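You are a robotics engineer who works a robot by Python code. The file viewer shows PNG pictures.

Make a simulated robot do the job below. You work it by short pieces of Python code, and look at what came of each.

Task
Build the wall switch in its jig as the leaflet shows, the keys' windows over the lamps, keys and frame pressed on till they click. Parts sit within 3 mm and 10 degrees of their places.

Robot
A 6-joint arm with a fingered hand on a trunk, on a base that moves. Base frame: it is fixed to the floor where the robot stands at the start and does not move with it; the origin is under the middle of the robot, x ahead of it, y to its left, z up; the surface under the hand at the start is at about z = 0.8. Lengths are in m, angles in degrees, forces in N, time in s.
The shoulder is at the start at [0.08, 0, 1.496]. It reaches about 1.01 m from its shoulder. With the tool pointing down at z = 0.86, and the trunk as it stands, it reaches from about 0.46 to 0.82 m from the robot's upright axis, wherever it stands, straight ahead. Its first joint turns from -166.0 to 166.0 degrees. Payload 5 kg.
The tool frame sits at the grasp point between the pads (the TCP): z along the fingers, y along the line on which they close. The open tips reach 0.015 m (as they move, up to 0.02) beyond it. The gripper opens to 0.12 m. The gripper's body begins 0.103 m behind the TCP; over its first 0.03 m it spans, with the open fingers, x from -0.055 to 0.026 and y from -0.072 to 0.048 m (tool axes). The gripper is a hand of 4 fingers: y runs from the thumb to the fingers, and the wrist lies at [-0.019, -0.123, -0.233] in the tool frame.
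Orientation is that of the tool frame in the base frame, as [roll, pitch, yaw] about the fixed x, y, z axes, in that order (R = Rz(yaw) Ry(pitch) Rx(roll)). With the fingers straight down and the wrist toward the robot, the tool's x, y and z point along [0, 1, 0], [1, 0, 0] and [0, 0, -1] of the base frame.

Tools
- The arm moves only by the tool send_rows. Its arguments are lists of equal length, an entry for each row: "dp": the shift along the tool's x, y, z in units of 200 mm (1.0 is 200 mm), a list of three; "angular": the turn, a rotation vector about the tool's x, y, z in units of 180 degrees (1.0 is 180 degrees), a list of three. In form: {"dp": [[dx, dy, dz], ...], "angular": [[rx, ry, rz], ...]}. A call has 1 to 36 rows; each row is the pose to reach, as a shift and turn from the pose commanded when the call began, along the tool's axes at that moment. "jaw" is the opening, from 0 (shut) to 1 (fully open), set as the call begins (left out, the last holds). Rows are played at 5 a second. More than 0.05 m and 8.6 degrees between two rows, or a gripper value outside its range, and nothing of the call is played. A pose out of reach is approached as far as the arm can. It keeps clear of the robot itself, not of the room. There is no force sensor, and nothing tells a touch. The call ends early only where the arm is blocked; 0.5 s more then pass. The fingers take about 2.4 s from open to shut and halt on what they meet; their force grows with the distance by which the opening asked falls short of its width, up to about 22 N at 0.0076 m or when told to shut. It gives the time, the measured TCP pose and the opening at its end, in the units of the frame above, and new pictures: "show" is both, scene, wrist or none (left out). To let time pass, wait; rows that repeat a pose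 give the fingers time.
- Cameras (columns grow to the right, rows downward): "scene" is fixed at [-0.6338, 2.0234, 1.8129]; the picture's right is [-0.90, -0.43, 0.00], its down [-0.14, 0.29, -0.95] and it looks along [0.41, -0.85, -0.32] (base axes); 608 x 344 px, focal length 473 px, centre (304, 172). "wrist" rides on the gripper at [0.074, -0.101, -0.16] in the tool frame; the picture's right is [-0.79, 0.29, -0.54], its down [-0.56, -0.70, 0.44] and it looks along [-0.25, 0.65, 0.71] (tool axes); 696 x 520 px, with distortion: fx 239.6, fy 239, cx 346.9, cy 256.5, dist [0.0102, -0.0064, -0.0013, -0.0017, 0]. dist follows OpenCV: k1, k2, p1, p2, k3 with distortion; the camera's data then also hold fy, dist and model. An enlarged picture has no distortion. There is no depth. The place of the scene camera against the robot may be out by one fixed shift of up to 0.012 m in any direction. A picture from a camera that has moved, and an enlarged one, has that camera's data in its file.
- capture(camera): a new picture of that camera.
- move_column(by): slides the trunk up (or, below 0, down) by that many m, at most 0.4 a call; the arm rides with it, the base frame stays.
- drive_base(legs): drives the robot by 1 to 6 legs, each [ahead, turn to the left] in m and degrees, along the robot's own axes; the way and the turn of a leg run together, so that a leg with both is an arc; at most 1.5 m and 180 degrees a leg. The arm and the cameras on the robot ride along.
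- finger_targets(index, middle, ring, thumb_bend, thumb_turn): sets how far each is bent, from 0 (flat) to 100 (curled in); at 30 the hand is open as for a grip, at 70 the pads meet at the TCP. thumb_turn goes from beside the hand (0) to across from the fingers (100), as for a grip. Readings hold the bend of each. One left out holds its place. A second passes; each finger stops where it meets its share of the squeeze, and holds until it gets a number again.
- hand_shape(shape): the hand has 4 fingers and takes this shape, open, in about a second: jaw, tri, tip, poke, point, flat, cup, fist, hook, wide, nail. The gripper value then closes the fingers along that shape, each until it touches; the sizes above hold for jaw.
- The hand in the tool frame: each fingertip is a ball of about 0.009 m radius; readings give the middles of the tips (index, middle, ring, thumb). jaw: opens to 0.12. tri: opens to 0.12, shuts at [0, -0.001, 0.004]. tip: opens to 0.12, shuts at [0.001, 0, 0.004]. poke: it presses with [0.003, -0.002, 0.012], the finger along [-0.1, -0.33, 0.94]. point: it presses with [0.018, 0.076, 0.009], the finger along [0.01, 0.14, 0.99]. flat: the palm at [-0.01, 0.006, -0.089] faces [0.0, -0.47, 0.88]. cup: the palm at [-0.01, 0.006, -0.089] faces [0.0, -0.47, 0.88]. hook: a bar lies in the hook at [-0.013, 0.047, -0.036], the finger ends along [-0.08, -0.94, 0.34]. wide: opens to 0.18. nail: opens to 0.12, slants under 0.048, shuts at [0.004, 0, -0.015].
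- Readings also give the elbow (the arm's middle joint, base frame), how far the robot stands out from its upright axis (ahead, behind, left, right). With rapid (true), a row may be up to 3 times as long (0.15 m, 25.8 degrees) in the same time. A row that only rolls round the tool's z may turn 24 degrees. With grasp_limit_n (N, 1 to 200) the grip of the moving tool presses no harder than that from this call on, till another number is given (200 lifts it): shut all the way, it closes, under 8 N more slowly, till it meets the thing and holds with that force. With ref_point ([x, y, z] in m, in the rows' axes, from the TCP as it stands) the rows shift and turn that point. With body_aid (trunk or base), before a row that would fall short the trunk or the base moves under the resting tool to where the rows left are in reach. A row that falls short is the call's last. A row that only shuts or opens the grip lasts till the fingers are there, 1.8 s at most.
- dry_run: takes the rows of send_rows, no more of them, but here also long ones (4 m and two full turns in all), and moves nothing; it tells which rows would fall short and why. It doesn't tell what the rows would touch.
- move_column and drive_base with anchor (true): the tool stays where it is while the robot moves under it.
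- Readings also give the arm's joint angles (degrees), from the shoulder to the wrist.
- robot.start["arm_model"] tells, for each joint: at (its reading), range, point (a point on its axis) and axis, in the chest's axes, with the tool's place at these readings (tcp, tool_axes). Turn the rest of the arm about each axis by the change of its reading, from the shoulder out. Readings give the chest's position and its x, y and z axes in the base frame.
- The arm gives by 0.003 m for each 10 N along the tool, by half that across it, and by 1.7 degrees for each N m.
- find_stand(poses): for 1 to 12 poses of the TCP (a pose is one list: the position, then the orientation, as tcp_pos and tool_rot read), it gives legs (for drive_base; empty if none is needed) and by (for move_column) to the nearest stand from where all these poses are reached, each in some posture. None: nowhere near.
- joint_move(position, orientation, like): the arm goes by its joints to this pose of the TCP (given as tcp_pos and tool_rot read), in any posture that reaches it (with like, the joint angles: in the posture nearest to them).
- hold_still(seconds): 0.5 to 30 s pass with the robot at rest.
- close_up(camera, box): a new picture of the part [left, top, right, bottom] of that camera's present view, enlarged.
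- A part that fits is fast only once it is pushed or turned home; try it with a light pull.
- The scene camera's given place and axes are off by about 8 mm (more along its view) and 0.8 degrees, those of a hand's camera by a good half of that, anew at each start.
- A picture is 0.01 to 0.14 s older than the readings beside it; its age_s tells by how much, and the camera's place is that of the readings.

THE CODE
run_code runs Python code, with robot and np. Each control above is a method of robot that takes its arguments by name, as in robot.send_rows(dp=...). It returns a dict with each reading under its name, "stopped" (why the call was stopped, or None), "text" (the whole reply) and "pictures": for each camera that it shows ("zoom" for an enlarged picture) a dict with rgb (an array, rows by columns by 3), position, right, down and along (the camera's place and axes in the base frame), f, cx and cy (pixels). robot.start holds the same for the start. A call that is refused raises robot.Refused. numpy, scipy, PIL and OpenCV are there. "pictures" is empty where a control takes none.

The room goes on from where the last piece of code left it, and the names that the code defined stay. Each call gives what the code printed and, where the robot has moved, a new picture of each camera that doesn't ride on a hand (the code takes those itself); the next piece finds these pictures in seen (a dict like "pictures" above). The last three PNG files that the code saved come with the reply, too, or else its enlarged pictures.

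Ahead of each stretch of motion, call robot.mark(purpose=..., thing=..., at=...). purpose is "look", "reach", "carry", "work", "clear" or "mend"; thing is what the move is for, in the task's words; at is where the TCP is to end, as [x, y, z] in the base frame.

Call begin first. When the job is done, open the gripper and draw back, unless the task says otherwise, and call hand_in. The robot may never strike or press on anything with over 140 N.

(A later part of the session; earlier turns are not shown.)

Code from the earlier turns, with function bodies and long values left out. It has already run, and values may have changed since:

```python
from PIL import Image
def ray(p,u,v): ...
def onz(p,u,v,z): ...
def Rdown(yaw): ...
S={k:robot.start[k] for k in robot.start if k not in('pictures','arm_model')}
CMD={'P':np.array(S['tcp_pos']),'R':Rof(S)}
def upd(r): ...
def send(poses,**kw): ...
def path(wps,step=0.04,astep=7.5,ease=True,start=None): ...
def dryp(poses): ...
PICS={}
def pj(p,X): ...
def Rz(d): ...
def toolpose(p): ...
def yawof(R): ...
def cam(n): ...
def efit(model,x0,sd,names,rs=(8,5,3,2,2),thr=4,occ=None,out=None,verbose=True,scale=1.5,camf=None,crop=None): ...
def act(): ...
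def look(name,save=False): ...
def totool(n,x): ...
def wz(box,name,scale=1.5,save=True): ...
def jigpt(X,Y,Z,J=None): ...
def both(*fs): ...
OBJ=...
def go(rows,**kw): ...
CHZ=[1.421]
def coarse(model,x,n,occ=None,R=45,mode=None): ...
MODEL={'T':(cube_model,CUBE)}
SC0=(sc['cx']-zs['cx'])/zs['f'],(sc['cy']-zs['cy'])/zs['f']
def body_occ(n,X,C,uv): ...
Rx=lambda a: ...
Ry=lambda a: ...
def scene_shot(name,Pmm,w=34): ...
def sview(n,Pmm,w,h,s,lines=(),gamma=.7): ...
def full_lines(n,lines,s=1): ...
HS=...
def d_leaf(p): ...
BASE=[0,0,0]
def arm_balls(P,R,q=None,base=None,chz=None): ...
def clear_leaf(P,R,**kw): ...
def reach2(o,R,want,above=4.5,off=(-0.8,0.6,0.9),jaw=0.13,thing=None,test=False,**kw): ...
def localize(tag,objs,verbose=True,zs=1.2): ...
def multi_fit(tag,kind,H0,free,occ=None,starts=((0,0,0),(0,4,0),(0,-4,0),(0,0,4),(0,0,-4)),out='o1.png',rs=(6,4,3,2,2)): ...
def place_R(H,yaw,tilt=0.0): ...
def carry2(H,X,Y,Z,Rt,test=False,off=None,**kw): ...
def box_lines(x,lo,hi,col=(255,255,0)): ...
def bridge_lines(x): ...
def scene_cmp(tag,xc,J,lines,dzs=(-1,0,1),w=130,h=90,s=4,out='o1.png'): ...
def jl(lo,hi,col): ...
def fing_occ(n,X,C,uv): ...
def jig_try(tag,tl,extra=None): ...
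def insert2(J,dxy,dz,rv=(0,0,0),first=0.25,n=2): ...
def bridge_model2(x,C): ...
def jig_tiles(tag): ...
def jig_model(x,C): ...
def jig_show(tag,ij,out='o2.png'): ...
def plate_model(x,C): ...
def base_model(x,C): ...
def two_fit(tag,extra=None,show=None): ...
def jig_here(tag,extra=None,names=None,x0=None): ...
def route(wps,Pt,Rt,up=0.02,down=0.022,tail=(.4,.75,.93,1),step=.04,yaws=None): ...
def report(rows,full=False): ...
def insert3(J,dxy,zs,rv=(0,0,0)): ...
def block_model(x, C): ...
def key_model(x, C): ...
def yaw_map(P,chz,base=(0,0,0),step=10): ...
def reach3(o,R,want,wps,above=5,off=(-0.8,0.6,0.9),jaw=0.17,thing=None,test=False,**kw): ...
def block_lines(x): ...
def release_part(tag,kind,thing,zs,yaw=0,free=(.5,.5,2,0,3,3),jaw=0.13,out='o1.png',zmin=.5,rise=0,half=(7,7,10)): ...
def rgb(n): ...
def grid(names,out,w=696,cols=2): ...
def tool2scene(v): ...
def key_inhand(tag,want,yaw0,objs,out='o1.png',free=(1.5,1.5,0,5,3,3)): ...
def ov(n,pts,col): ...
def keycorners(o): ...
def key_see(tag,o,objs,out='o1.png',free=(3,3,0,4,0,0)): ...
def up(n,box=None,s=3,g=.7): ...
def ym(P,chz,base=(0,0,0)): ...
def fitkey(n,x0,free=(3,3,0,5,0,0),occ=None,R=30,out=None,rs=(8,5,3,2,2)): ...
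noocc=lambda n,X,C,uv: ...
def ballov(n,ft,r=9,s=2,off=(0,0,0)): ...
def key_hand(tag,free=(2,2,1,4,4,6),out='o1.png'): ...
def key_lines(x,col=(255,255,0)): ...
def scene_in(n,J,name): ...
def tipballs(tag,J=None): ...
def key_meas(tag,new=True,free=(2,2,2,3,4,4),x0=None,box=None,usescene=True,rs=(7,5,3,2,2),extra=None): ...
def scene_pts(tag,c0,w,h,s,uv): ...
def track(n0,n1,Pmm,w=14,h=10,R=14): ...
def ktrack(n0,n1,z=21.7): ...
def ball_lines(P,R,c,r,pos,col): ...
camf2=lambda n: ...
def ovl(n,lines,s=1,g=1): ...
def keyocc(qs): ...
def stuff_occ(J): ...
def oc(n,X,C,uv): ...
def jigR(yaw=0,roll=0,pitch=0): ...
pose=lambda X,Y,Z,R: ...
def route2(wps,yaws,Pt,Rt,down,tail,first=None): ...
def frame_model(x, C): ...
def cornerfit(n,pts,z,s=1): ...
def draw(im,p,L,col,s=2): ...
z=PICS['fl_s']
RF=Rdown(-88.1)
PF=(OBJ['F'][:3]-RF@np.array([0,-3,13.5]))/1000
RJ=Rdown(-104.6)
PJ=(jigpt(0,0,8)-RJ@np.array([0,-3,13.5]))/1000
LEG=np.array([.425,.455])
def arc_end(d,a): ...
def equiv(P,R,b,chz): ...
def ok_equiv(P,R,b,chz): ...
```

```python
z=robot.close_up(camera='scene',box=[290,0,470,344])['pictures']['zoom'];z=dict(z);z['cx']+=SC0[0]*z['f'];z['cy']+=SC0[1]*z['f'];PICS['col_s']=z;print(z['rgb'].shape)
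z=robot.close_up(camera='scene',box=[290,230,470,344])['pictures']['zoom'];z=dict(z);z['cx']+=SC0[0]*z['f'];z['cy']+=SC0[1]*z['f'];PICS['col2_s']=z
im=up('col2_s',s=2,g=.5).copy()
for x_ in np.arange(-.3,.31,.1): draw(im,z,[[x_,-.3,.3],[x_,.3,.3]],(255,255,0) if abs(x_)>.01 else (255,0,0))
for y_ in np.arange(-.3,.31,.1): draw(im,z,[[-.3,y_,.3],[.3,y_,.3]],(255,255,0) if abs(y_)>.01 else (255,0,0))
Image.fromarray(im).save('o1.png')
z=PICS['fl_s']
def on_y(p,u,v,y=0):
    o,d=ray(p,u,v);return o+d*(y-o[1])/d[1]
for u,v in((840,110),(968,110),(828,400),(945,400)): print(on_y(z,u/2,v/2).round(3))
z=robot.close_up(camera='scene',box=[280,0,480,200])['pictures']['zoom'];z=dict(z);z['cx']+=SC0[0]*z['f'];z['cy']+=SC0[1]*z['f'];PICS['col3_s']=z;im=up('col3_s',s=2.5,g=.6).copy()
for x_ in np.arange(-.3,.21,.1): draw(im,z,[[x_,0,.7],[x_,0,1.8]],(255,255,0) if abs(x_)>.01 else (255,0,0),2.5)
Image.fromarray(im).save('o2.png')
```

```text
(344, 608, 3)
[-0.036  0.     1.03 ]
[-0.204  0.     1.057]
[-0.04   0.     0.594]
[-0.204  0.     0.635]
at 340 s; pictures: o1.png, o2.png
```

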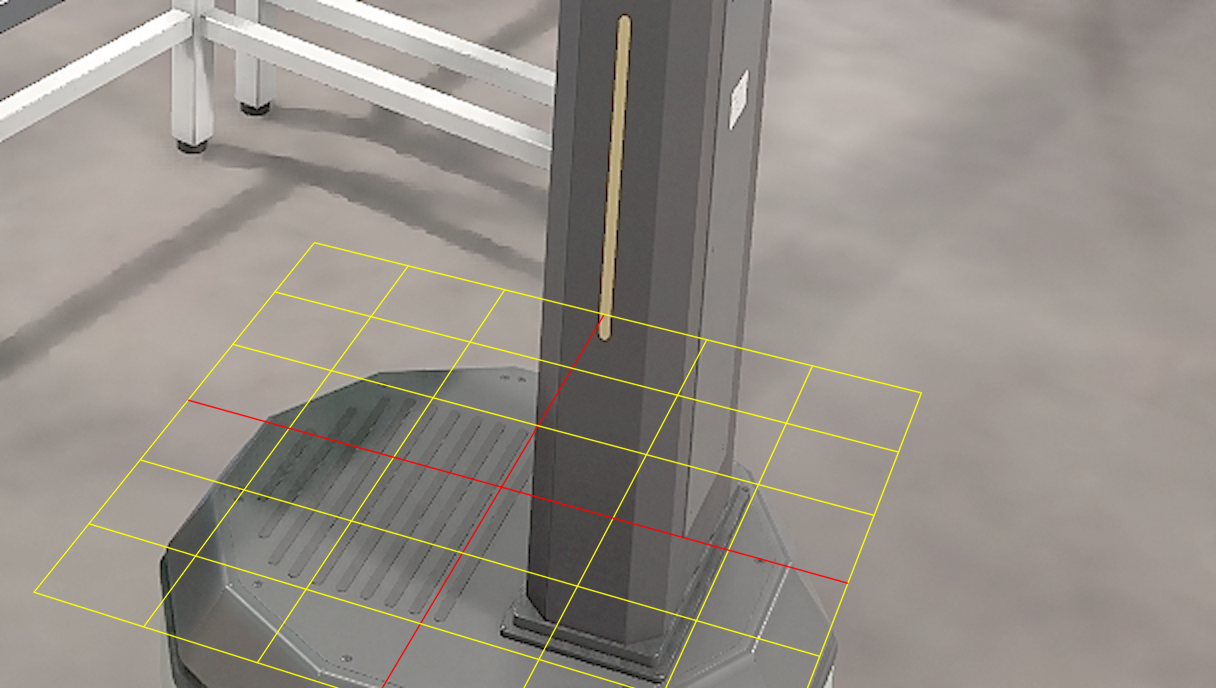

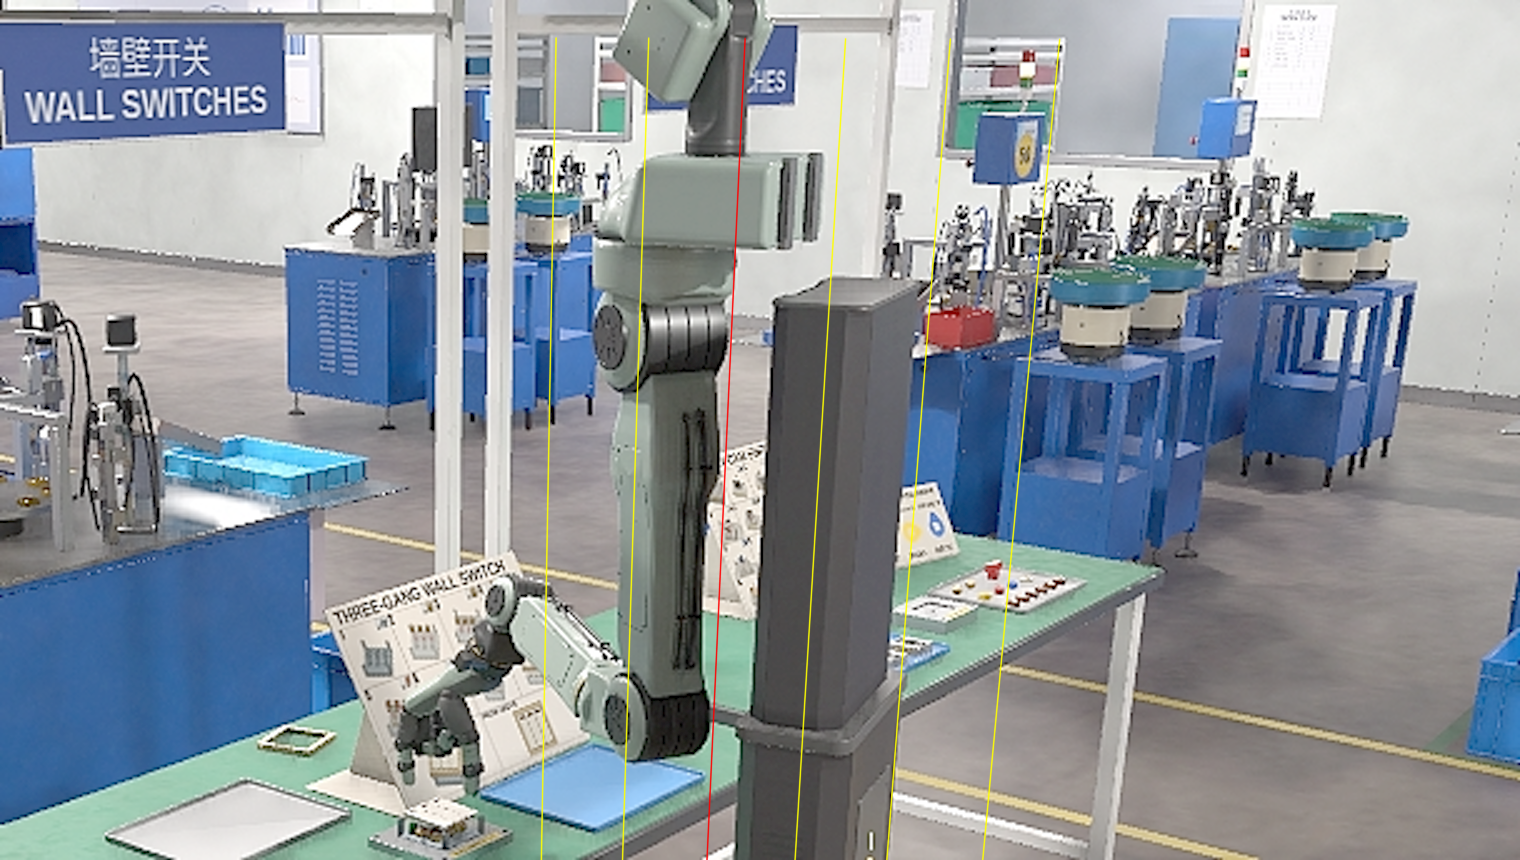

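```python
print(HS[:16].round(0).tolist())
HS0=HS.copy()
EXTRA=np.array([[0,62,3,13],[0,-64,3,14],[0,68,-20,15],[0,-68,-22,16],[0,60,-50,17],[0,-68,-50,18]],float)
def clear2(P,R,q,base,chz,frame=None):
    p,r,q,e=arm_balls(P,R,q=q,base=base,chz=chz);X=EXTRA[:,:3]@R.T+np.array(P)*1000;d=d_leaf(p)-r;d2=(d_leaf(X)-EXTRA[:,3]).min()
    if frame is not None:
        c=np.array([[sx*43,sy*43,5] for sx in(-1,0,1) for sy in(-1,0,1)]);X=(c@frame[1].T+frame[0])@R.T+np.array(P)*1000;d2=min(d2,(d_leaf(X)-6).min())
    return d.min(),d.argmin(),d2,q,e,(p[21:,2]-r[21:]).min()
def rep2(rows,q,base,chz,frame=None,full=True):
    o=[]
    for P,R in rows:
        c=clear2(P,R,q,base,chz,frame);q=c[3];o.append(np.r_[P,yawof(R),q[[0,1,3,4,5,6]].round(),round(c[4],1),round(c[0]),c[1],round(c[2]),round(c[5])])
    o=np.array(o)
    if full: print(o.round(3))
    print('n',len(o),'leaflet arm',o[:,11].min(),'hand',o[:,13].min(),'ik',o[:,10].max(),'low',o[:,14].min());return q
# the drive
q=np.array(S['joint angles']);o=[]
for f in np.linspace(0,1,11):
    b=arc_end(.25*f,30*f) if f else (0,0,0);P=Rz(b[2])@CMD['P']+[b[0],b[1],0];c=clear2(P,Rz(b[2])@CMD['R'],q,b,CHZ[0]);o.append((round(c[0]),round(c[2])))
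    cor=np.array([[-.07,-.11,0],[-.07,.11,0]])@Rz(b[2]).T+[b[0],b[1],0];o[-1]+=(round(-((cor[:,:2]-[.416,.484])@[.967,-.254]).max(),3),)
print(o);B1=b;Pd=P;Rd=Rz(b[2])@CMD['R'];CZ1=1.365
LEAN=15;RFl=Ry(LEAN)@RF;apex=np.array([0,-3,3.5]);PFl=(OBJ['F'][:3]+[0,0,10.5]-RFl@apex)/1000
rows=path([(np.array([.745,-.10,.885]),Ry(7)@Rdown(-35)),(np.array([.775,-.28,.87]),Ry(13)@Rdown(-72)),(PFl+[0,0,.028],RFl)],start=(Pd,Rd),astep=7.7)+[(PFl+[0,0,z],RFl) for z in(.018,.01,0)]
q=rep2(rows,q,B1,CZ1)
RJl=Rz(-16.5)@RFl;PJl=(jigpt(0,0,26)-RJl@apex)/1000
HF=(apex+RFl.T@np.array([0,0,-10.5]),RFl.T@Rz(1.9))
rows=path([(PFl+[0,0,.025],RFl),(np.array([.76,-.27,.865]),Rz(5)@RFl),(np.array([.66,-.135,.885]),Rz(3)@RFl),(np.array([.51,-.125,.89]),Rz(-10)@RFl),(PJl+[0,0,.035],RJl)],start=(PFl,RFl))+[(PJl+[0,0,z],RJl) for z in(.018,0,-.015)]
q=rep2(rows,q,B1,CZ1,HF)
print(ok_equiv(PJl-[0,0,.015],RJl,B1,CZ1)[:200]);print(ok_equiv(PFl,RFl,B1,CZ1)[:300])
```

```text
[[5.0, 29.0, -19.0, 11.0], [6.0, 52.0, -42.0, 12.0], [6.0, 42.0, -88.0, 14.0], [-14.0, 48.0, -55.0, 12.0], [-38.0, 44.0, -62.0, 12.0], [-45.0, 32.0, -98.0, 15.0], [-45.0, 0.0, -80.0, 14.0], [0.0, -43.0, -29.0, 14.0], [0.0, -55.0, -65.0, 16.0], [0.0, -45.0, -100.0, 22.0], [-35.0, 25.0, -120.0, 25.0], [3.0, 25.0, -120.0, 25.0], [-33.0, -15.0, -122.0, 25.0], [3.0, -15.0, -122.0, 25.0], [-32.0, -48.0, -125.0, 26.0], [2.0, -48.0, -125.0, 26.0]]
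[(72, 46, np.float64(0.319)), (57, 57, np.float64(0.289)), (59, 85, np.float64(0.258)), (79, 119, np.float64(0.228)), (108, 158, np.float64(0.199)), (141, 182, np.float64(0.17)), (168, 208, np.float64(0.142)), (201, 238, np.float64(0.115)), (222, 271, np.float64(0.088)), (247, 306, np.float64(0.062)), (276, 343, np.float64(0.037))]
[[   0.704    0.093    0.887   10.533   42.      -2.     129.      15.    -100.     -15.       0.     269.      18.     332.     889.   ]
 [   0.712    0.062    0.887    2.642   44.      -1.     129.      11.     -99.     -11.       0.     256.      18.     313.     889.   ]
 [   0.719    0.03     0.886   -5.258   46.      -0.     128.       7.     -98.      -8.       0.     244.      18.     293.     890.   ]
 [   0.726   -0.003    0.886  -13.157   48.       1.     126.       3.     -97.      -4.       0.     229.      16.     273.     891.   ]
 [   0.733   -0.037    0.886  -21.046   50.       3.     124.      -2.     -97.      -0.       0.     207.      16.     254.     892.   ]
 [   0.74    -0.072    0.885  -28.915   52.       5.     121.      -6.     -96.       4.       0.     185.      16.     235.     895.   ]
 [   0.746   -0.107    0.885  -36.757   53.       7.     118.     -11.     -95.       8.       0.     164.      16.     212.     898.   ]
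 [   0.754   -0.143    0.883  -44.587   55.      11.     113.     -15.     -95.      12.       0.     145.      16.     171.     904.   ]
 [   0.762   -0.181    0.88   -52.412   56.      15.     107.     -19.     -95.      17.       0.     129.      10.     138.     913.   ]
 [   0.77    -0.219    0.877  -60.224   58.      19.     100.     -24.     -94.      22.       0.     113.       6.     148.     924.   ]
 [   0.774   -0.258    0.872  -68.011   59.      23.      92.     -27.     -93.      27.       0.     111.      16.     150.     937.   ]
 [   0.775   -0.297    0.868  -74.188   62.      27.      84.     -30.     -92.      32.       0.     107.      22.     116.     952.   ]
 [   0.775   -0.337    0.863  -78.255   64.      31.      76.     -32.     -89.      35.       0.      85.      22.     110.     968.   ]
 [   0.774   -0.377    0.856  -82.309   66.      35.      67.     -33.     -85.      39.       0.      64.      23.     121.     988.   ]
 [   0.773   -0.418    0.849  -86.35    69.      41.      55.     -35.     -81.      43.       0.      46.      23.     132.    1016.   ]
 [   0.772   -0.436    0.846  -88.165   70.      44.      48.     -36.     -78.      46.       0.      39.      24.     137.    1028.   ]
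 [   0.772   -0.436    0.836  -88.165   70.      44.      46.     -37.     -77.      47.       0.      37.      24.     134.    1019.   ]
 [   0.772   -0.436    0.828  -88.165   70.      45.      45.     -37.     -75.      48.       0.      37.      24.     132.    1012.   ]
 [   0.772   -0.436    0.818  -88.165   70.      45.      42.     -37.     -74.      50.       0.      36.      24.     130.    1004.   ]]
n 19 leaflet arm 36.0 hand 110.0 ik 0.0 low 889.0
[[   0.772   -0.436    0.84   -88.165   70.      44.      47.     -37.     -77.      47.       0.      38.      24.     106.    1022.   ]
 [   0.771   -0.427    0.85   -87.303   69.      42.      53.     -36.     -80.      45.       0.      43.      23.     106.    1022.   ]
 [   0.77    -0.396    0.855  -86.268   67.      38.      62.     -36.     -84.      43.       0.      58.      23.      97.    1000.   ]
 [   0.767   -0.353    0.859  -85.233   64.      33.      71.     -36.     -89.      42.       0.      85.      23.      85.     977.   ]
 [   0.764   -0.308    0.861  -84.197   61.      29.      79.     -37.     -93.      41.       0.     112.      16.      84.     958.   ]
 [   0.76    -0.27     0.865  -83.166   57.      25.      85.     -38.     -97.      41.       0.     110.       6.      78.     945.   ]
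 [   0.751   -0.236    0.87   -83.578   55.      22.      91.     -39.    -101.      42.       0.     105.       6.      73.     935.   ]
 [   0.733   -0.201    0.875  -83.99    52.      18.      98.     -40.    -105.      43.       0.      97.       4.      89.     923.   ]
 [   0.709   -0.168    0.879  -84.402   49.      14.     104.     -41.    -109.      43.       0.     101.      10.     106.     912.   ]
 [   0.683   -0.145    0.883  -84.814   47.      11.     110.     -43.    -112.      43.       0.     101.       5.     118.     904.   ]
 [   0.656   -0.134    0.885  -85.611   47.       7.     115.     -43.    -114.      43.       0.      94.       4.     105.     898.   ]
 [   0.625   -0.131    0.887  -88.623   48.       4.     119.     -44.    -115.      43.       2.6     83.       4.      84.     894.   ]
 [   0.588   -0.128    0.888  -91.635   49.      -1.     124.     -45.    -115.      44.       9.4     78.       3.      61.     890.   ]
 [   0.55    -0.126    0.89   -94.648   52.      -5.     129.     -45.    -115.      44.      13.      70.       1.      49.     888.   ]
 [   0.515   -0.125    0.89   -97.66    54.      -9.     133.     -45.    -115.      45.      14.1     73.       1.      54.     889.   ]
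 [   0.484   -0.131    0.889  -99.813   58.     -11.     135.     -44.    -115.      44.       9.      79.       1.      66.     890.   ]
 [   0.455   -0.15     0.887 -101.793   64.     -12.     136.     -44.    -114.      40.       0.      85.       1.      58.     891.   ]
 [   0.428   -0.176    0.884 -103.774   72.     -12.     136.     -41.    -110.      37.       0.      95.       0.      58.     891.   ]
 [   0.416   -0.189    0.882 -104.665   76.     -12.     135.     -40.    -108.      35.       0.     100.       0.      64.     891.   ]
 [   0.416   -0.189    0.865 -104.665   76.     -13.     133.     -40.    -106.      37.       0.      91.       0.      55.     892.   ]
 [   0.416   -0.189    0.847 -104.665   76.     -14.     131.     -39.    -103.      39.       0.      82.       0.      46.     893.   ]
 [   0.416   -0.189    0.832 -104.665   76.     -15.     129.     -39.    -101.      41.       0.      74.       0.      39.     894.   ]]
n 22 leaflet arm 38.0 hand 39.0 ik 14.1 low 888.0
would fall short: row 5, 6, 7, 8, 9, 10, 11, 12, 13, 14, 15, 16, 17 (row 5: the arm would meet the robot's body; short by 0.024 m and 7.0 degrees; another posture of the arm reaches the last pose; wit
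every row is in reach
fingertips at the last pose, as now bent (base frame): [[0.185, -0.743, 0.957], [0.215, -0.696, 1.019], [0.202, -0.683, 1.034], [0.235, -0.651, 0.959]]
at 340 s; pictures: scene
```

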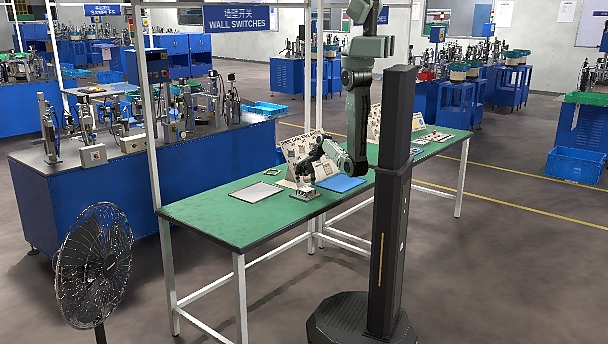

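```python
def ok_rows(rows,b,chz):
    eq=[equiv(P,R,b,chz) for P,R in rows];pre=path([eq[0]],step=.045,astep=8)
    allr=pre[::3]+eq;return len(pre[::3]),dryp(allr[:36])
def ret_rows(PF_,RF_,PJ_,RJ_):
    return path([(PF_+[0,0,.022],RF_),(np.array([.765,-.27,.86]),Rz(8)@RF_),(np.array([.67,-.12,.875]),Rz(18)@RF_),(np.array([.52,-.105,.882]),Rz(10)@RF_),(PJ_+[0,0,.028],RJ_)],start=(PF_,RF_))
rows=ret_rows(PFl,RFl,PJl,RJl)+[(PJl+[0,0,z],RJl) for z in(.014,0,-.015)]
q=rep2(rows,np.array([70,45,0,42,-37,-74,50.]),B1,CZ1,HF)
print(ok_rows(rows[6:],B1,CZ1))
```

```text
[[   0.772   -0.436    0.839  -88.165   70.      44.      47.     -37.     -77.      47.       0.      38.      24.     106.    1021.   ]
 [   0.771   -0.425    0.847  -86.646   69.      42.      53.     -36.     -79.      44.       0.      43.      23.     104.    1020.   ]
 [   0.77    -0.393    0.852  -84.99    67.      37.      62.     -36.     -84.      42.       0.      59.      23.      96.     996.   ]
 [   0.769   -0.35     0.855  -83.333   64.      32.      72.     -36.     -88.      40.       0.      87.      22.      84.     973.   ]
 [   0.767   -0.305    0.857  -81.677   60.      28.      80.     -36.     -92.      40.       0.     115.      16.      85.     955.   ]
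 [   0.765   -0.267    0.86   -79.995   57.      24.      86.     -37.     -95.      39.       0.     113.       6.      80.     942.   ]
 [   0.757   -0.232    0.864  -78.044   54.      21.      92.     -37.     -98.      38.       0.     108.       6.      81.     930.   ]
 [   0.741   -0.195    0.867  -76.094   51.      17.      99.     -38.    -100.      38.       0.     104.       4.     101.     918.   ]
 [   0.72    -0.161    0.87   -74.144   48.      12.     106.     -39.    -103.      37.       0.     120.      10.     122.     907.   ]
 [   0.696   -0.135    0.873  -72.194   46.       8.     112.     -39.    -105.      36.       0.     121.       5.     141.     899.   ]
 [   0.671   -0.12     0.875  -70.243   45.       4.     118.     -39.    -105.      34.       0.     119.       5.     130.     893.   ]
 [   0.642   -0.115    0.877  -71.933   45.       0.     122.     -40.    -107.      34.       0.     108.       4.     114.     890.   ]
 [   0.606   -0.11     0.879  -73.775   46.      -4.     127.     -40.    -108.      35.       0.      98.       4.      98.     888.   ]
 [   0.568   -0.107    0.881  -75.617   47.      -9.     132.     -40.    -108.      35.       0.      96.       4.      82.     889.   ]
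 [   0.532   -0.105    0.882  -77.459   49.     -13.     136.     -40.    -108.      35.       0.      95.       1.      72.     892.   ]
 [   0.502   -0.108    0.882  -82.185   51.     -16.     138.     -41.    -109.      37.       0.      91.       1.      68.     895.   ]
 [   0.475   -0.122    0.881  -88.701   57.     -16.     139.     -41.    -109.      38.       0.      85.       1.      67.     896.   ]
 [   0.449   -0.145    0.879  -95.217   64.     -16.     138.     -41.    -109.      38.       0.      84.       1.      63.     895.   ]
 [   0.426   -0.175    0.876 -101.733   73.     -14.     136.     -40.    -108.      36.       0.      93.       0.      55.     893.   ]
 [   0.416   -0.189    0.875 -104.665   76.     -13.     134.     -40.    -107.      36.       0.      96.       0.      60.     891.   ]
 [   0.416   -0.189    0.861 -104.665   76.     -13.     133.     -40.    -105.      38.       0.      89.       0.      53.     892.   ]
 [   0.416   -0.189    0.847 -104.665   76.     -14.     131.     -39.    -103.      39.       0.      82.       0.      46.     893.   ]
 [   0.416   -0.189    0.832 -104.665   76.     -15.     129.     -39.    -101.      41.       0.      74.       0.      39.     894.   ]]
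n 23 leaflet arm 38.0 hand 39.0 ik 0.0 low 888.0
(5, 'every row is in reach\nfingertips at the last pose, as now bent (base frame): [[-0.011, -0.342, 0.97], [0.031, -0.306, 1.032], [0.022, -0.29, 1.047], [0.063, -0.268, 0.972]]')
at 340 s; pictures: scene
```

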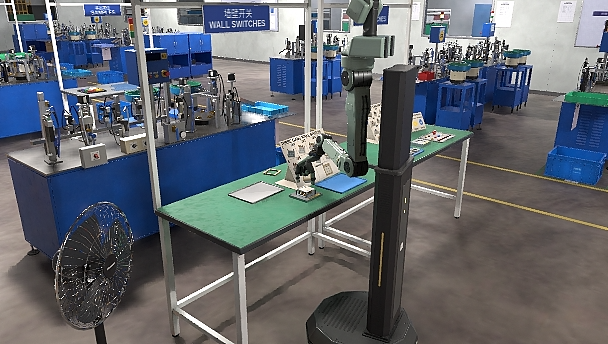

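```python
robot.mark(purpose='reach',thing='frame',at=PFl.tolist())
print(S['chest position'],S['chest axes'],S['tcp_pos'],S['tool_rot'])
r=robot.drive_base(legs=[[0.247,30]]);upd(r);print(r['stopped'],S['robot x, y, heading'],S['chest position'],S['chest axes'],S['tcp_pos'],S['tool_rot'])
assert not r['stopped'],r['text']
r=robot.move_column(by=-0.137,anchor=True);upd(r);print(r['stopped'],S['robot x, y, heading'],S['chest position'],S['tcp_pos'],S['tool_rot'],S['joint angles'])
```

```text
[0.0008, 0.0006, 1.5027] [[1.0, 0.0, 0.0001], [0.0, 1.0, 0.0], [-0.0001, 0.0, 1.0]] [0.4226, -0.1897, 0.8886] [-173.4, -5.2, 74.4]
None [0.2312, 0.0626, 30.0] [0.2321, 0.0625, 1.5023] [[0.8638, 0.5038, -0.0007], [-0.5038, 0.8638, -0.0001], [0.0005, 0.0004, 1.0]] [0.6916, 0.1107, 0.889] [-173.2, -5.4, 104.5]
None [0.2311, 0.0626, 30.0] [0.2317, 0.0616, 1.3662] [0.6912, 0.1111, 0.8882] [-173.2, -5.4, 104.5] [40.6, -2.7, 0.0, 129.7, 16.8, -100.3, -16.5]
at 345 s; pictures: scene
```

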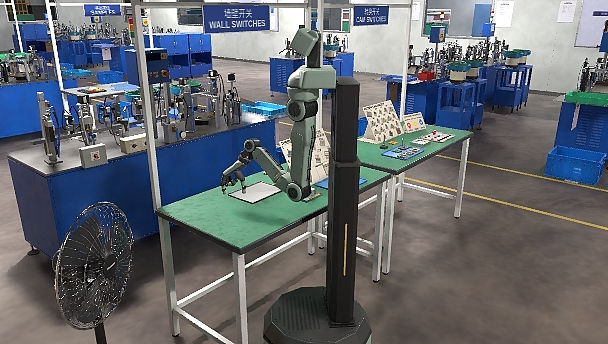

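```python
th=30.15;BASE[:]=[.2317,.062,th] if isinstance(BASE,list) else BASE;print(type(BASE))
BASE=[.2317,.062,th];CHZ[0]=1.366
CMD['R']=Rz(th)@CMD['R'];CMD['P']=Rz(th)@(CMD['P']-[.0002,.0002,0])+[BASE[0],BASE[1],0]
look('f0');c=cam('f0');u=pj(c,OBJ['F'][:3]/1000)[0];print(u)
Image.fromarray(up('f0',s=1.5,g=1)).save('o1.png')
PFl=(OBJ['F'][:3]+[0,0,10.5]-RFl@apex-np.array([-1,1.5,2]))/1000
rows=path([(np.array([.745,-.10,.885]),Ry(7)@Rdown(-35)),(np.array([.777,-.28,.872]),Ry(13)@Rdown(-72)),(PFl+[0,0,.034],RFl)],astep=7.7)+[(PFl+[0,0,z],RFl) for z in(.026,.022,.022)]
q=rep2(rows,np.array(S['joint angles']),BASE,CHZ[0],full=False);print(dryp(rows+[(PFl-[0,0,.004],RFl)])[:200]);print(clear2(PFl,RFl,q,BASE,CHZ[0]))
```

```text
<class 'list'>
actual [0.6911 0.1127 0.8882] yaw 15.25 tilt [-7.83  3.42] | off cmd mm [-1.87  3.51  1.59] [-0.25 -0.07  0.26] gap 0.0858
[619.897  531.5983]
n 19 leaflet arm 37.0 hand 113.0 ik 0.0 low 890.0
every row is in reach
fingertips at the last pose, as now bent (base frame): [[0.773, -0.488, 0.81], [0.776, -0.432, 0.873], [0.758, -0.428, 0.888], [0.77, -0.383, 0.813]]
(np.float64(34.48417900711628), np.int64(24), np.float64(130.55646667862263), array([ 69.5162,  46.9678,   0.    ,  37.7987, -37.8333, -72.1496,  51.5881]), np.float64(4.4250539750345417e-13), np.float64(1003.2470082487457))
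at 345 s; pictures: scene, o1.png
```

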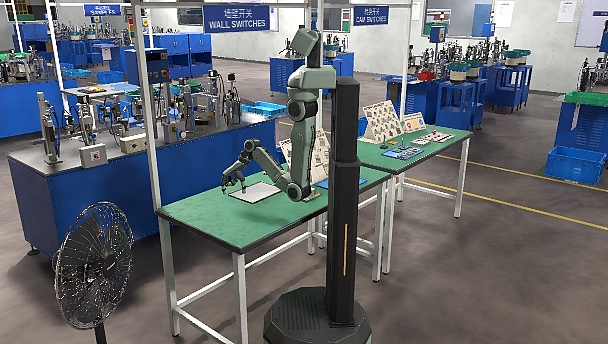

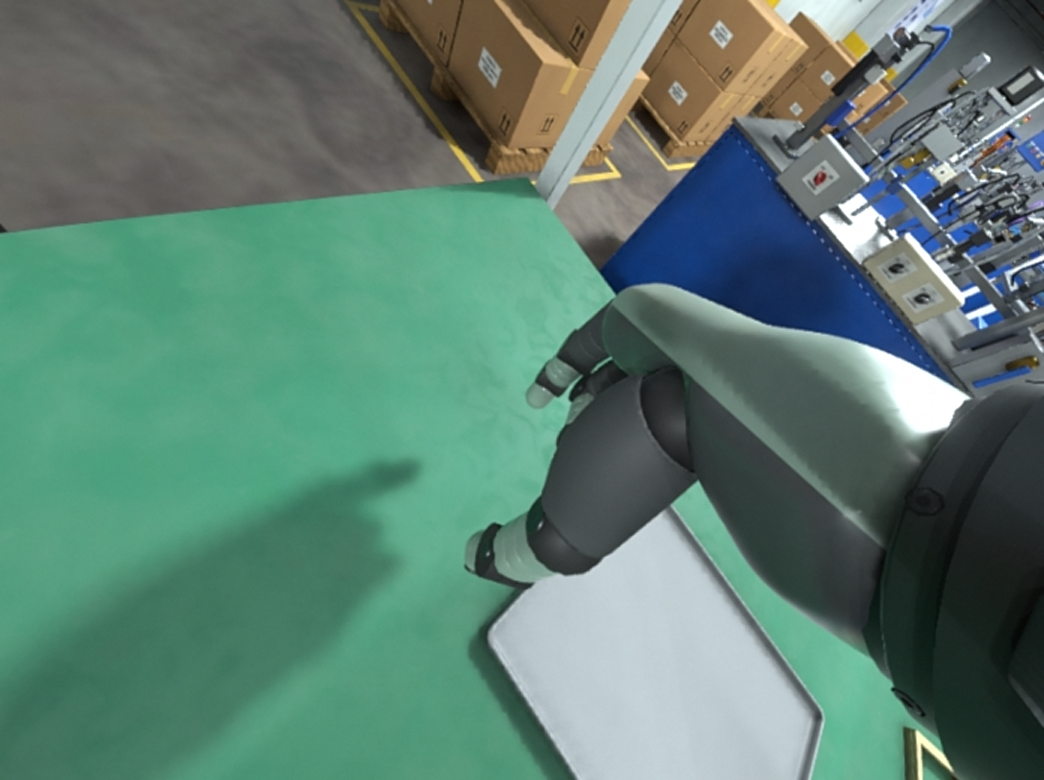

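```python
r=go(rows,jaw=.9);print(r['stopped'],r['finger_gap'],r['fingertips'])
look('f1');FB=[240,225,440,375];wz(FB,'f1_f',save=False);Image.fromarray(up('f1',s=1.5,g=1)).save('o3.png')
model,ex=MODEL['F'];oc=both(fing_occ,body_occ)
x=coarse(model,np.r_[OBJ['F'],0,0,ex],'f1_f',oc,R=45);x,i=efit(model,x,[4,4,0,3,0,0]+[0]*5,['f1_f'],occ=oc,rs=(10,6,4,3,2,2),out='o1.png',scale=1.5);print(totool('f1_f',x)[0])
x2,i2=efit(model,x,[4,4,3,3,0,0,0,0,1,1,1],['f1_f'],occ=oc,rs=(6,4,3,2,2))
scene_shot('f1_s',np.array([770,-433,830.]),w=36);Image.fromarray(up('f1_s',s=2)).save('o2.png')
```

```text
None 0.1095 [[0.0003, 0.0629, 0.0049], [-0.0118, -0.0046, -0.0561], [-0.0328, -0.0097, -0.0657], [0.0001, -0.0648, 0.0031]]
actual [ 0.7728 -0.4354  0.8422] yaw -88.02 tilt [-14.93  -0.36] | off cmd mm [0.3  2.65 4.32] [-0.33  0.11  0.15] gap 0.1095
fit [ 774.52 -435.91  804.      1.61    0.      0.     43.     43.     11.2    34.5    35.9 ] n 134/149 inl 0.65 med 0.84 sd [0.04 0.04 0.   0.07 0.   0.   0.   0.   0.   0.   0.  ]
[11.5886  0.7325 36.4129]
fit [ 774.19 -436.59  803.5     1.78    0.      0.     43.     43.     10.39   34.28   35.99] n 142/150 inl 1.00 med 0.08 sd [0.08 0.08 0.23 0.05 0.   0.   0.   0.   0.14 0.05 0.05]
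at 349 s; pictures: scene, o3.png, o1.png, o2.png
```

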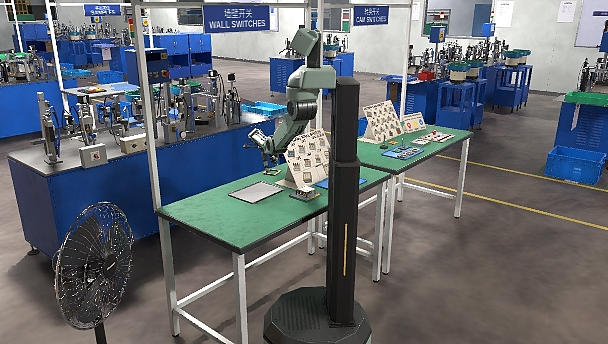

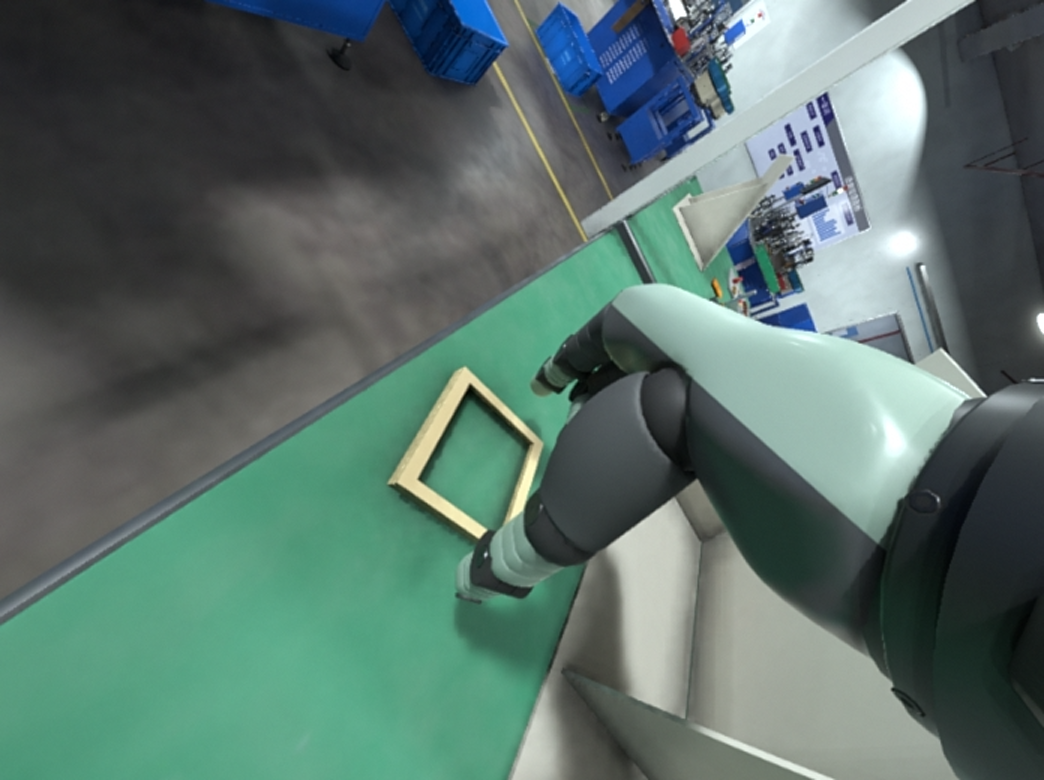

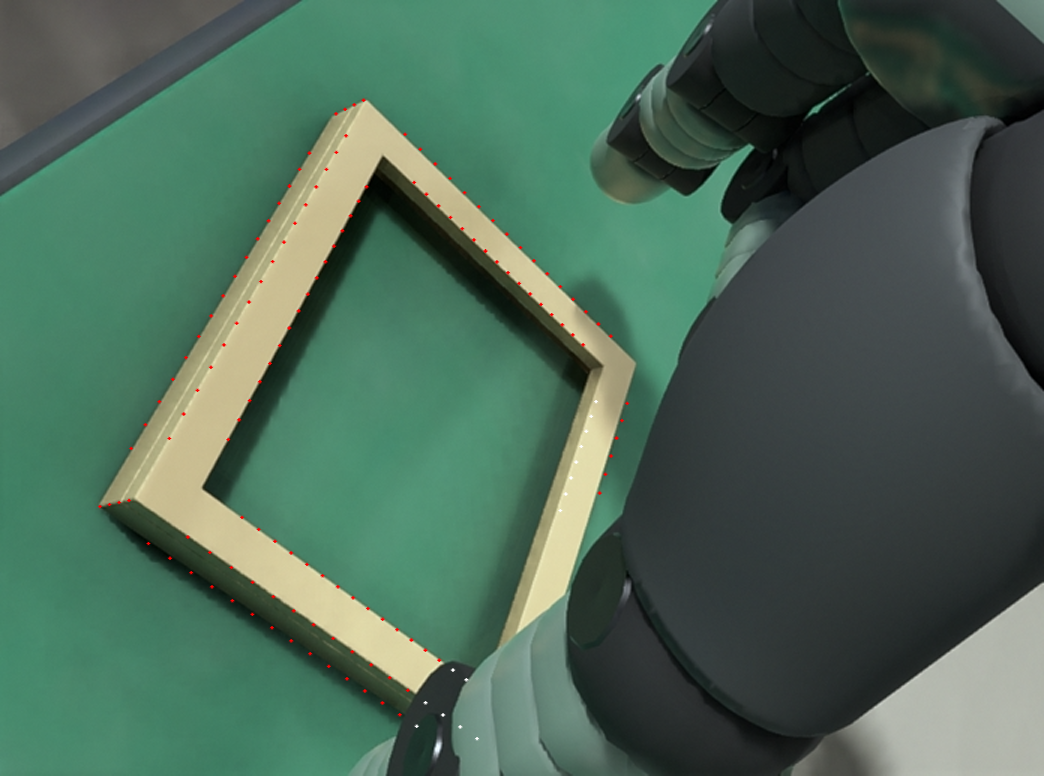

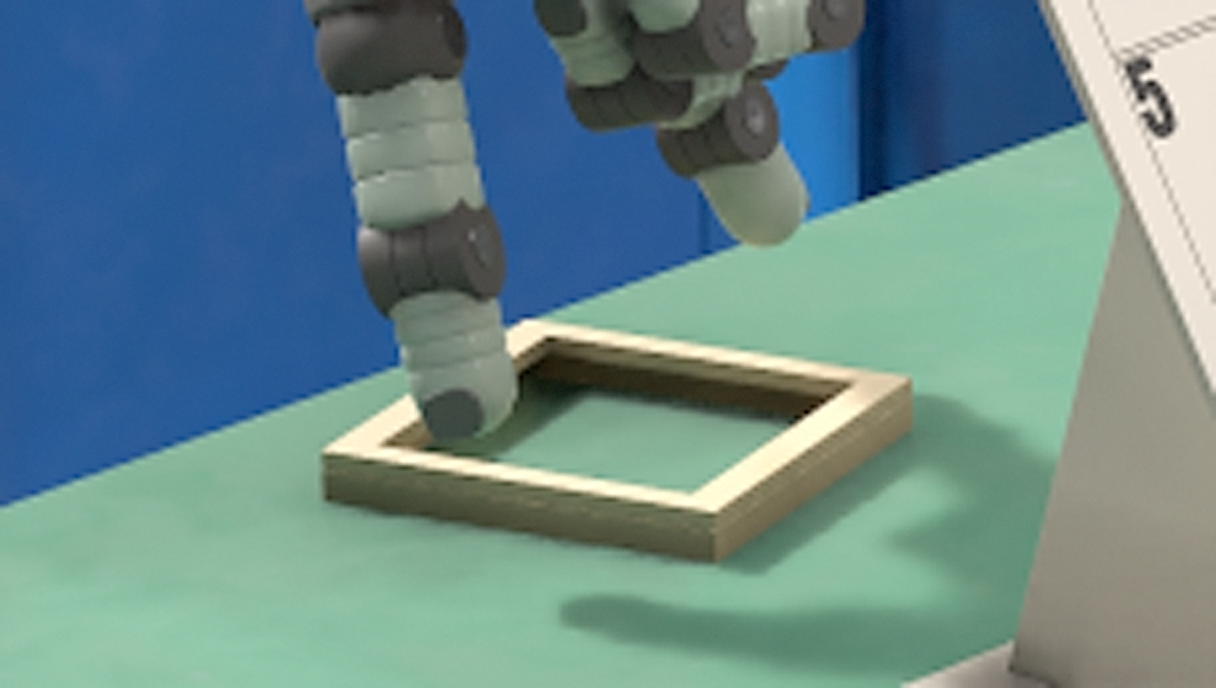

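```python
FRD=np.array([43,43,10.4,34.3,36.0]);MODEL['F']=(frame_model,list(FRD));xf=x2.copy();xf[6:]=FRD
P,R=toolpose(PICS['f1']);mid=np.array([-.3,-3.3,4.0]);m=P*1000+R@mid;dxy=xf[:2]-m[:2];print(m,dxy,xf[3]-yawof(R))
R1=Rz(-.2)@CMD['R']@Rx(-.35);P1=CMD['P']+np.r_[dxy,-26.0]/1000
robot.mark(purpose='reach',thing='frame',at=P1.tolist())
r=send([(P1+[0,0,z],R1) for z in(.02,.011,.004,.001,0,0)],jaw=.82);print('down',((r['tcp_pos']-CMD['P'])*1000).round(1),r['fingertips'][0],r['fingertips'][3])
look('f2');wz(FB,'f2_f',save=False)
x,i=efit(model,xf,[4,4,3,3,0,0]+[0]*5,['f2_f'],occ=oc,rs=(10,6,4,3,2,2),out='o1.png',scale=1.5);P,R=toolpose(PICS['f2']);print('mid - frame',(P*1000+R@mid-x[:3]).round(2))
scene_shot('f2_s',np.array([770,-433,815.]),w=30);Image.fromarray(up('f2_s',s=2)).save('o2.png')
```

```text
[ 771.359  -432.0891  838.403 ] [ 2.8281 -4.4993] 89.79739480543556
down [0.4 1.6 4. ] [0.0008, 0.0553, 0.007] [0.0002, -0.0603, 0.0043]
actual [ 0.7758 -0.44    0.8154] yaw -87.84 tilt [-14.85  -0.41] | off cmd mm [0.51 2.48 3.58] [-0.    0.03  0.43] gap 0.1054
fit [ 774.91 -437.78  802.42    1.93    0.      0.     43.     43.     10.4    34.3    36.  ] n 107/110 inl 0.99 med 0.12 sd [0.07 0.08 0.12 0.06 0.   0.   0.   0.   0.   0.   0.  ]
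mid - frame [-0.53  1.02  9.23]
at 351 s; pictures: scene, o1.png, o2.png
```

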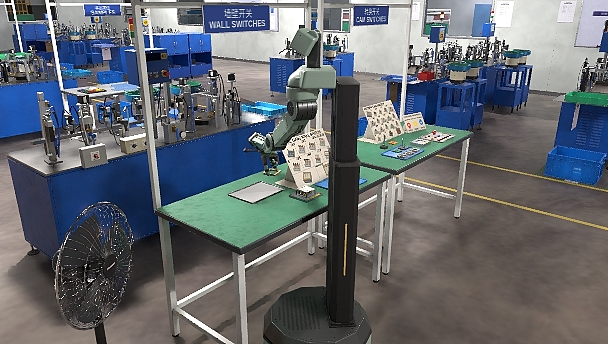

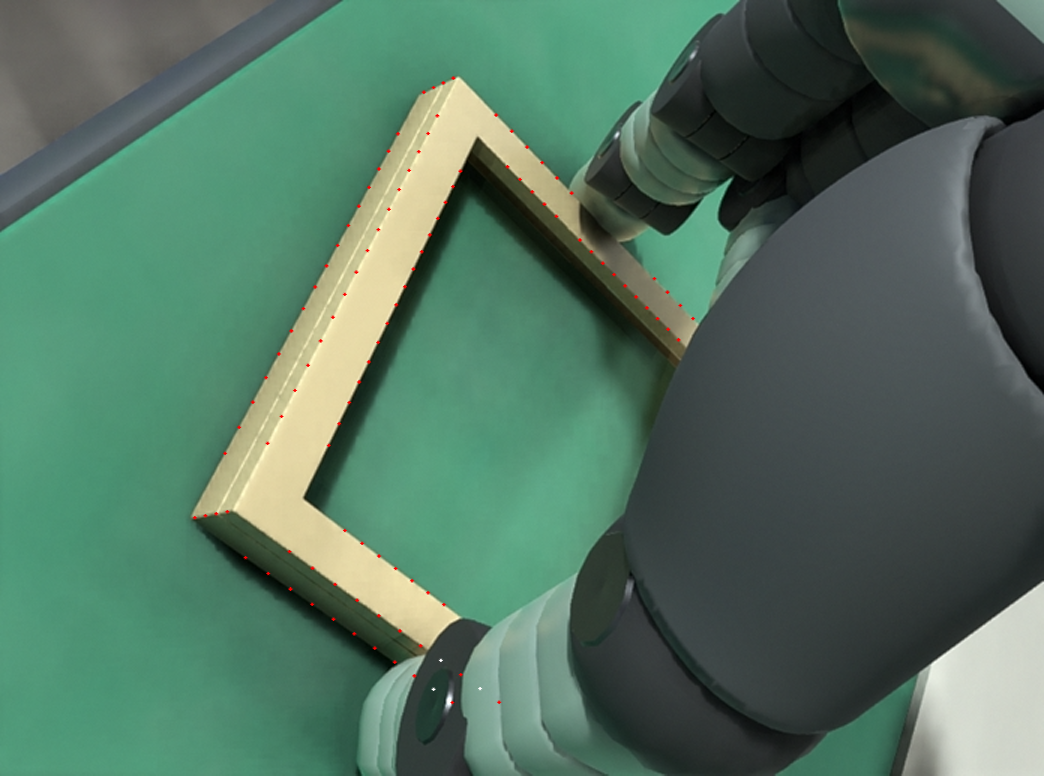

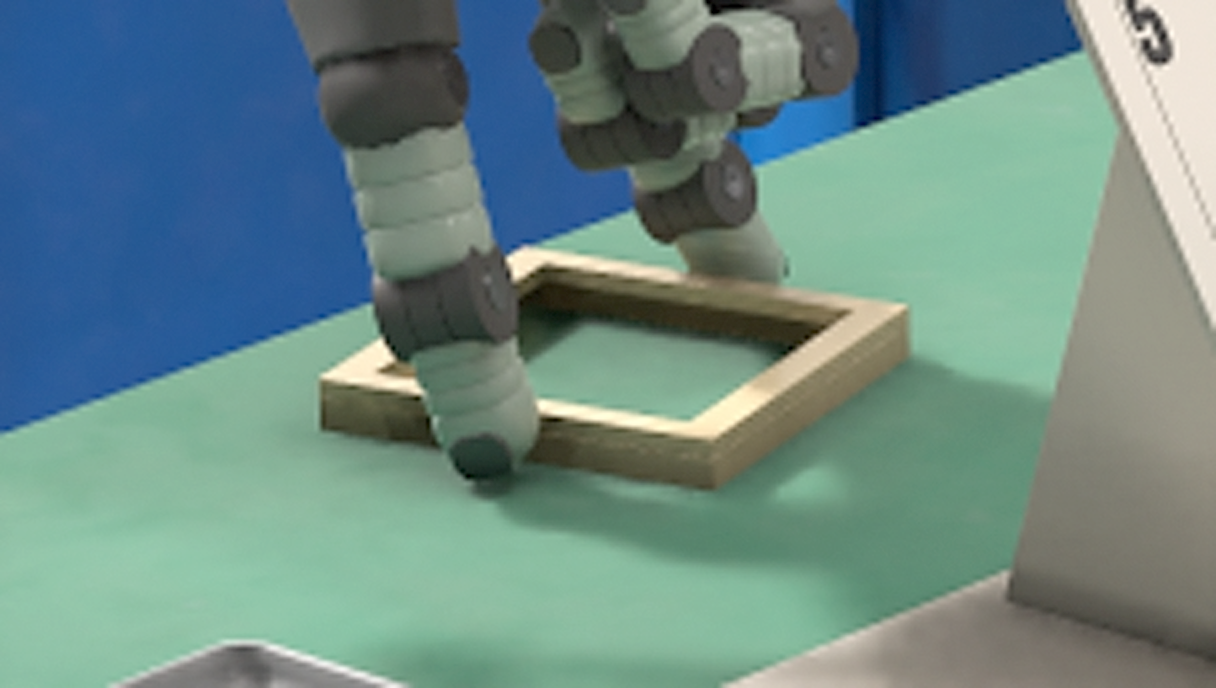

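```python
R1=CMD['R']@Rx(-1.15);P1=CMD['P']+(CMD['R']@mid-R1@mid)/1000+[.0004,-.0008,0.0001]
r=send([(P1,R1)]*3);print('down',r['finger_gap'],((r['tcp_pos']-CMD['P'])*1000).round(1),r['fingertips'][0],r['fingertips'][3])
r=send([(P1,R1)],jaw=0,grasp_limit_n=4);print('pinched',r['finger_gap'],((r['tcp_pos']-CMD['P'])*1000).round(1),r['fingertips'][0],r['fingertips'][3])
look('f3');wz(FB,'f3_f',save=False)
x,i=efit(model,x,[4,4,3,3,1,1]+[0]*5,['f3_f'],occ=oc,rs=(12,8,4,3,2,2),out='o1.png',scale=1.5);P,R=toolpose(PICS['f3']);print('mid - frame',(P*1000+R@mid-x[:3]).round(2));H=totool('f3_f',x);print(H[0],S['finger_gap'])
scene_shot('f3_s',np.array([770,-433,815.]),w=30);Image.fromarray(up('f3_s',s=2)).save('o2.png')
```

```text
down 0.0995 [-0.2  2.6  3.4] [0.001, 0.0508, 0.0074] [0.0003, -0.052, 0.0044]
pinched 0.1029 [-0.1  2.6  3.7] [0.0004, 0.0518, 0.0076] [0.0001, -0.0522, 0.0052]
actual [ 0.7754 -0.441   0.8176] yaw -87.91 tilt [-14.92  -1.4 ] | off cmd mm [-0.31  2.19  5.59] [0.07 0.15 0.07] gap 0.1029
fit [ 772.1  -439.92  800.45    1.15    1.19    0.27   43.     43.     10.4    34.3    36.  ] n 96/110 inl 0.84 med 0.40 sd [0.23 0.4  0.54 0.17 0.29 0.28 0.   0.   0.   0.   0.  ]
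mid - frame [ 1.89  2.08 13.32]
[ 1.2948 -1.4969 17.4022] 0.1029
at 353 s; pictures: scene, o1.png, o2.png
```

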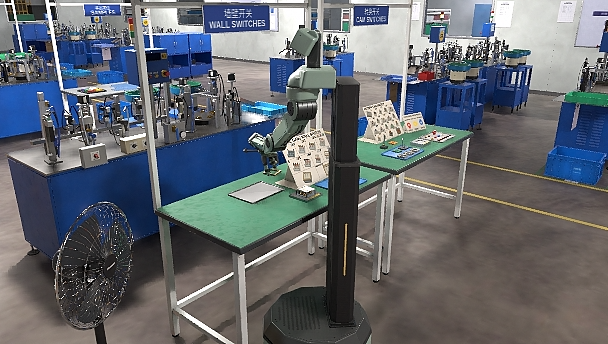

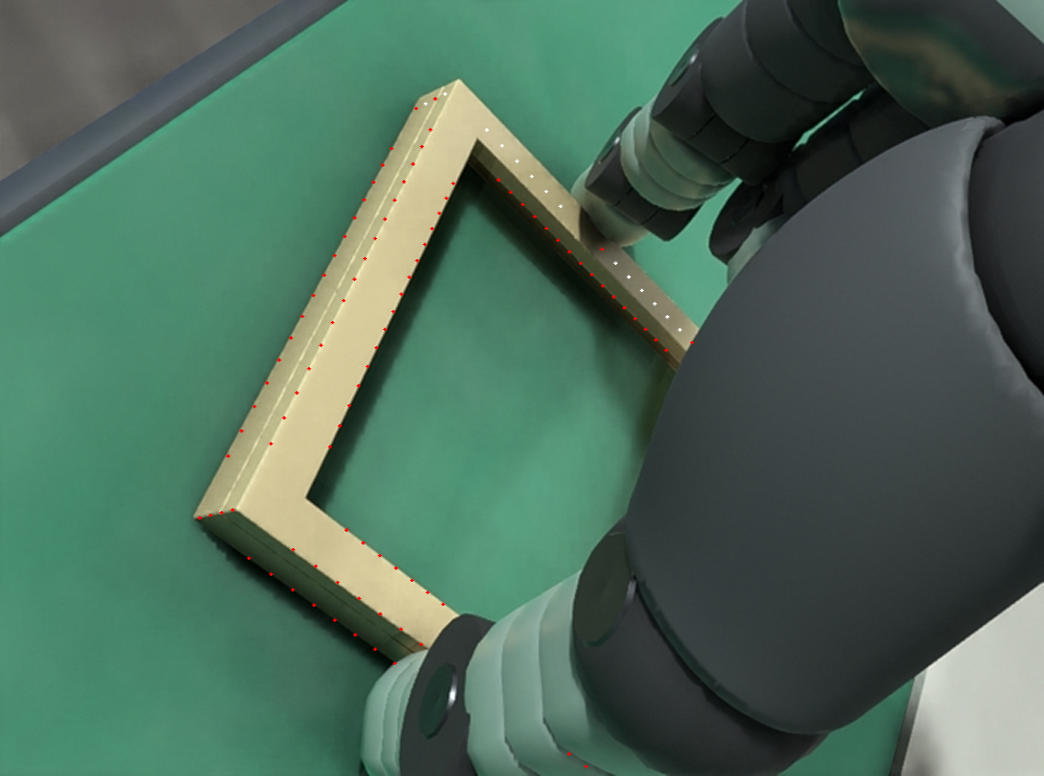

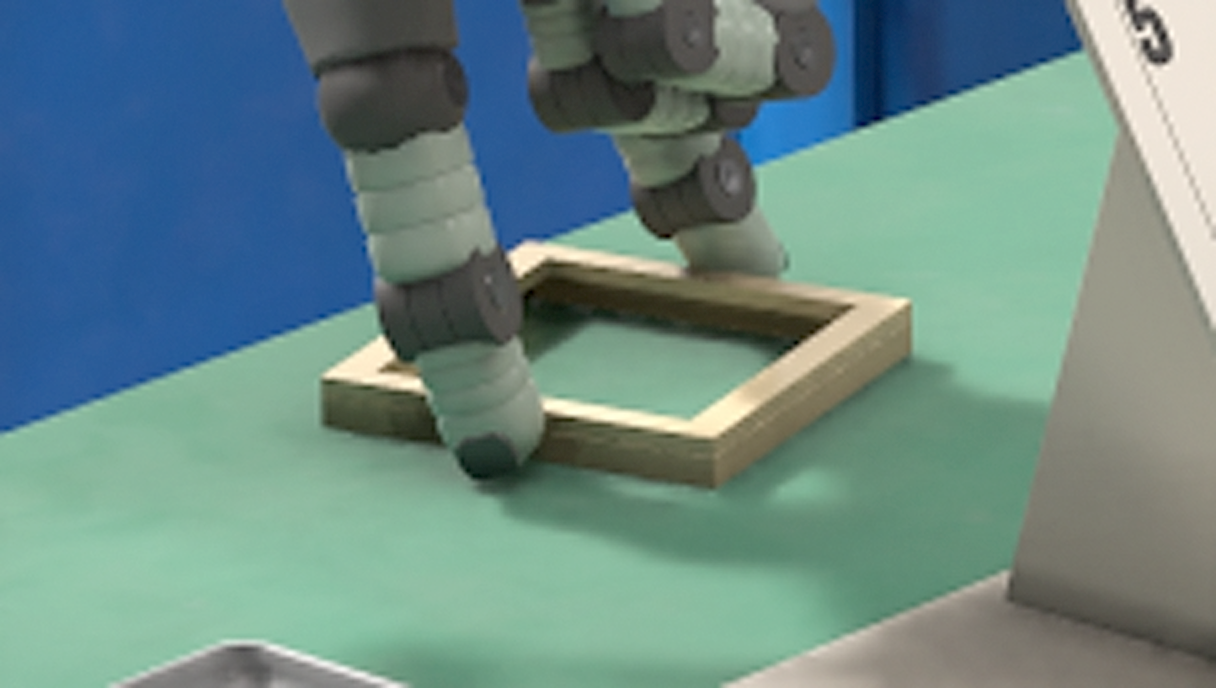

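```python
print(S['bend'],S['fingertips'],S['finger_gap'],S['text'][:900])
wz([330,225,417,290],'f3_i',save=False);wz([330,225,417,290],'f3_i',save=False)
a=up('f3_i',s=1,g=.7)
b=sview('f3_s',np.array([775,-485,820.]),174,129,4,[]);c_=sview('f1_s',np.array([775,-490,845.]),174,129,4,[])
Image.fromarray(np.vstack([np.hstack([a[:516],b]),np.hstack([up('k2f_f',box=[300,0,532,172],s=3,g=.7),c_])])).save('o1.png')
```

```text
[37.0, 100.0, 100.0, 39.0, 99.0] [[0.0004, 0.0518, 0.0076], [-0.0123, -0.0029, -0.0685], [-0.0334, -0.0062, -0.0759], [0.0001, -0.0522, 0.0052]] 0.1029 t: 353.0
tcp_pos: [0.7756, -0.4406, 0.8157]
tool_rot: [179.1, 15.1, 1.7]
finger_gap: 0.1029
shape: tip
bend: [37.0, 100.0, 100.0, 39.0, 99.0]
fingertips: [[0.0004, 0.0518, 0.0076], [-0.0123, -0.0029, -0.0685], [-0.0334, -0.0062, -0.0759], [0.0001, -0.0522, 0.0052]]
joint angles: [69.3, 47.4, 0.0, 36.5, -39.4, -71.0, 52.9]
elbow: [0.5514, -0.1036, 1.119]
joints allow a turn about the tool's z of: [10.0, -80.0]
trunk travel left (down, up): [-0.645, 0.195]
robot x, y, heading: [0.231, 0.0625, 30.0]
stands out: [0.395, 0.296, 0.338, 0.771]
chest position: [0.2316, 0.0615, 1.3663]
chest axes: [[0.8635, 0.5044, 0.0], [-0.5044, 0.8635, 0.0001], [0.0001, -0.0001, 1.0]]
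at 353 s; pictures: o1.png
```

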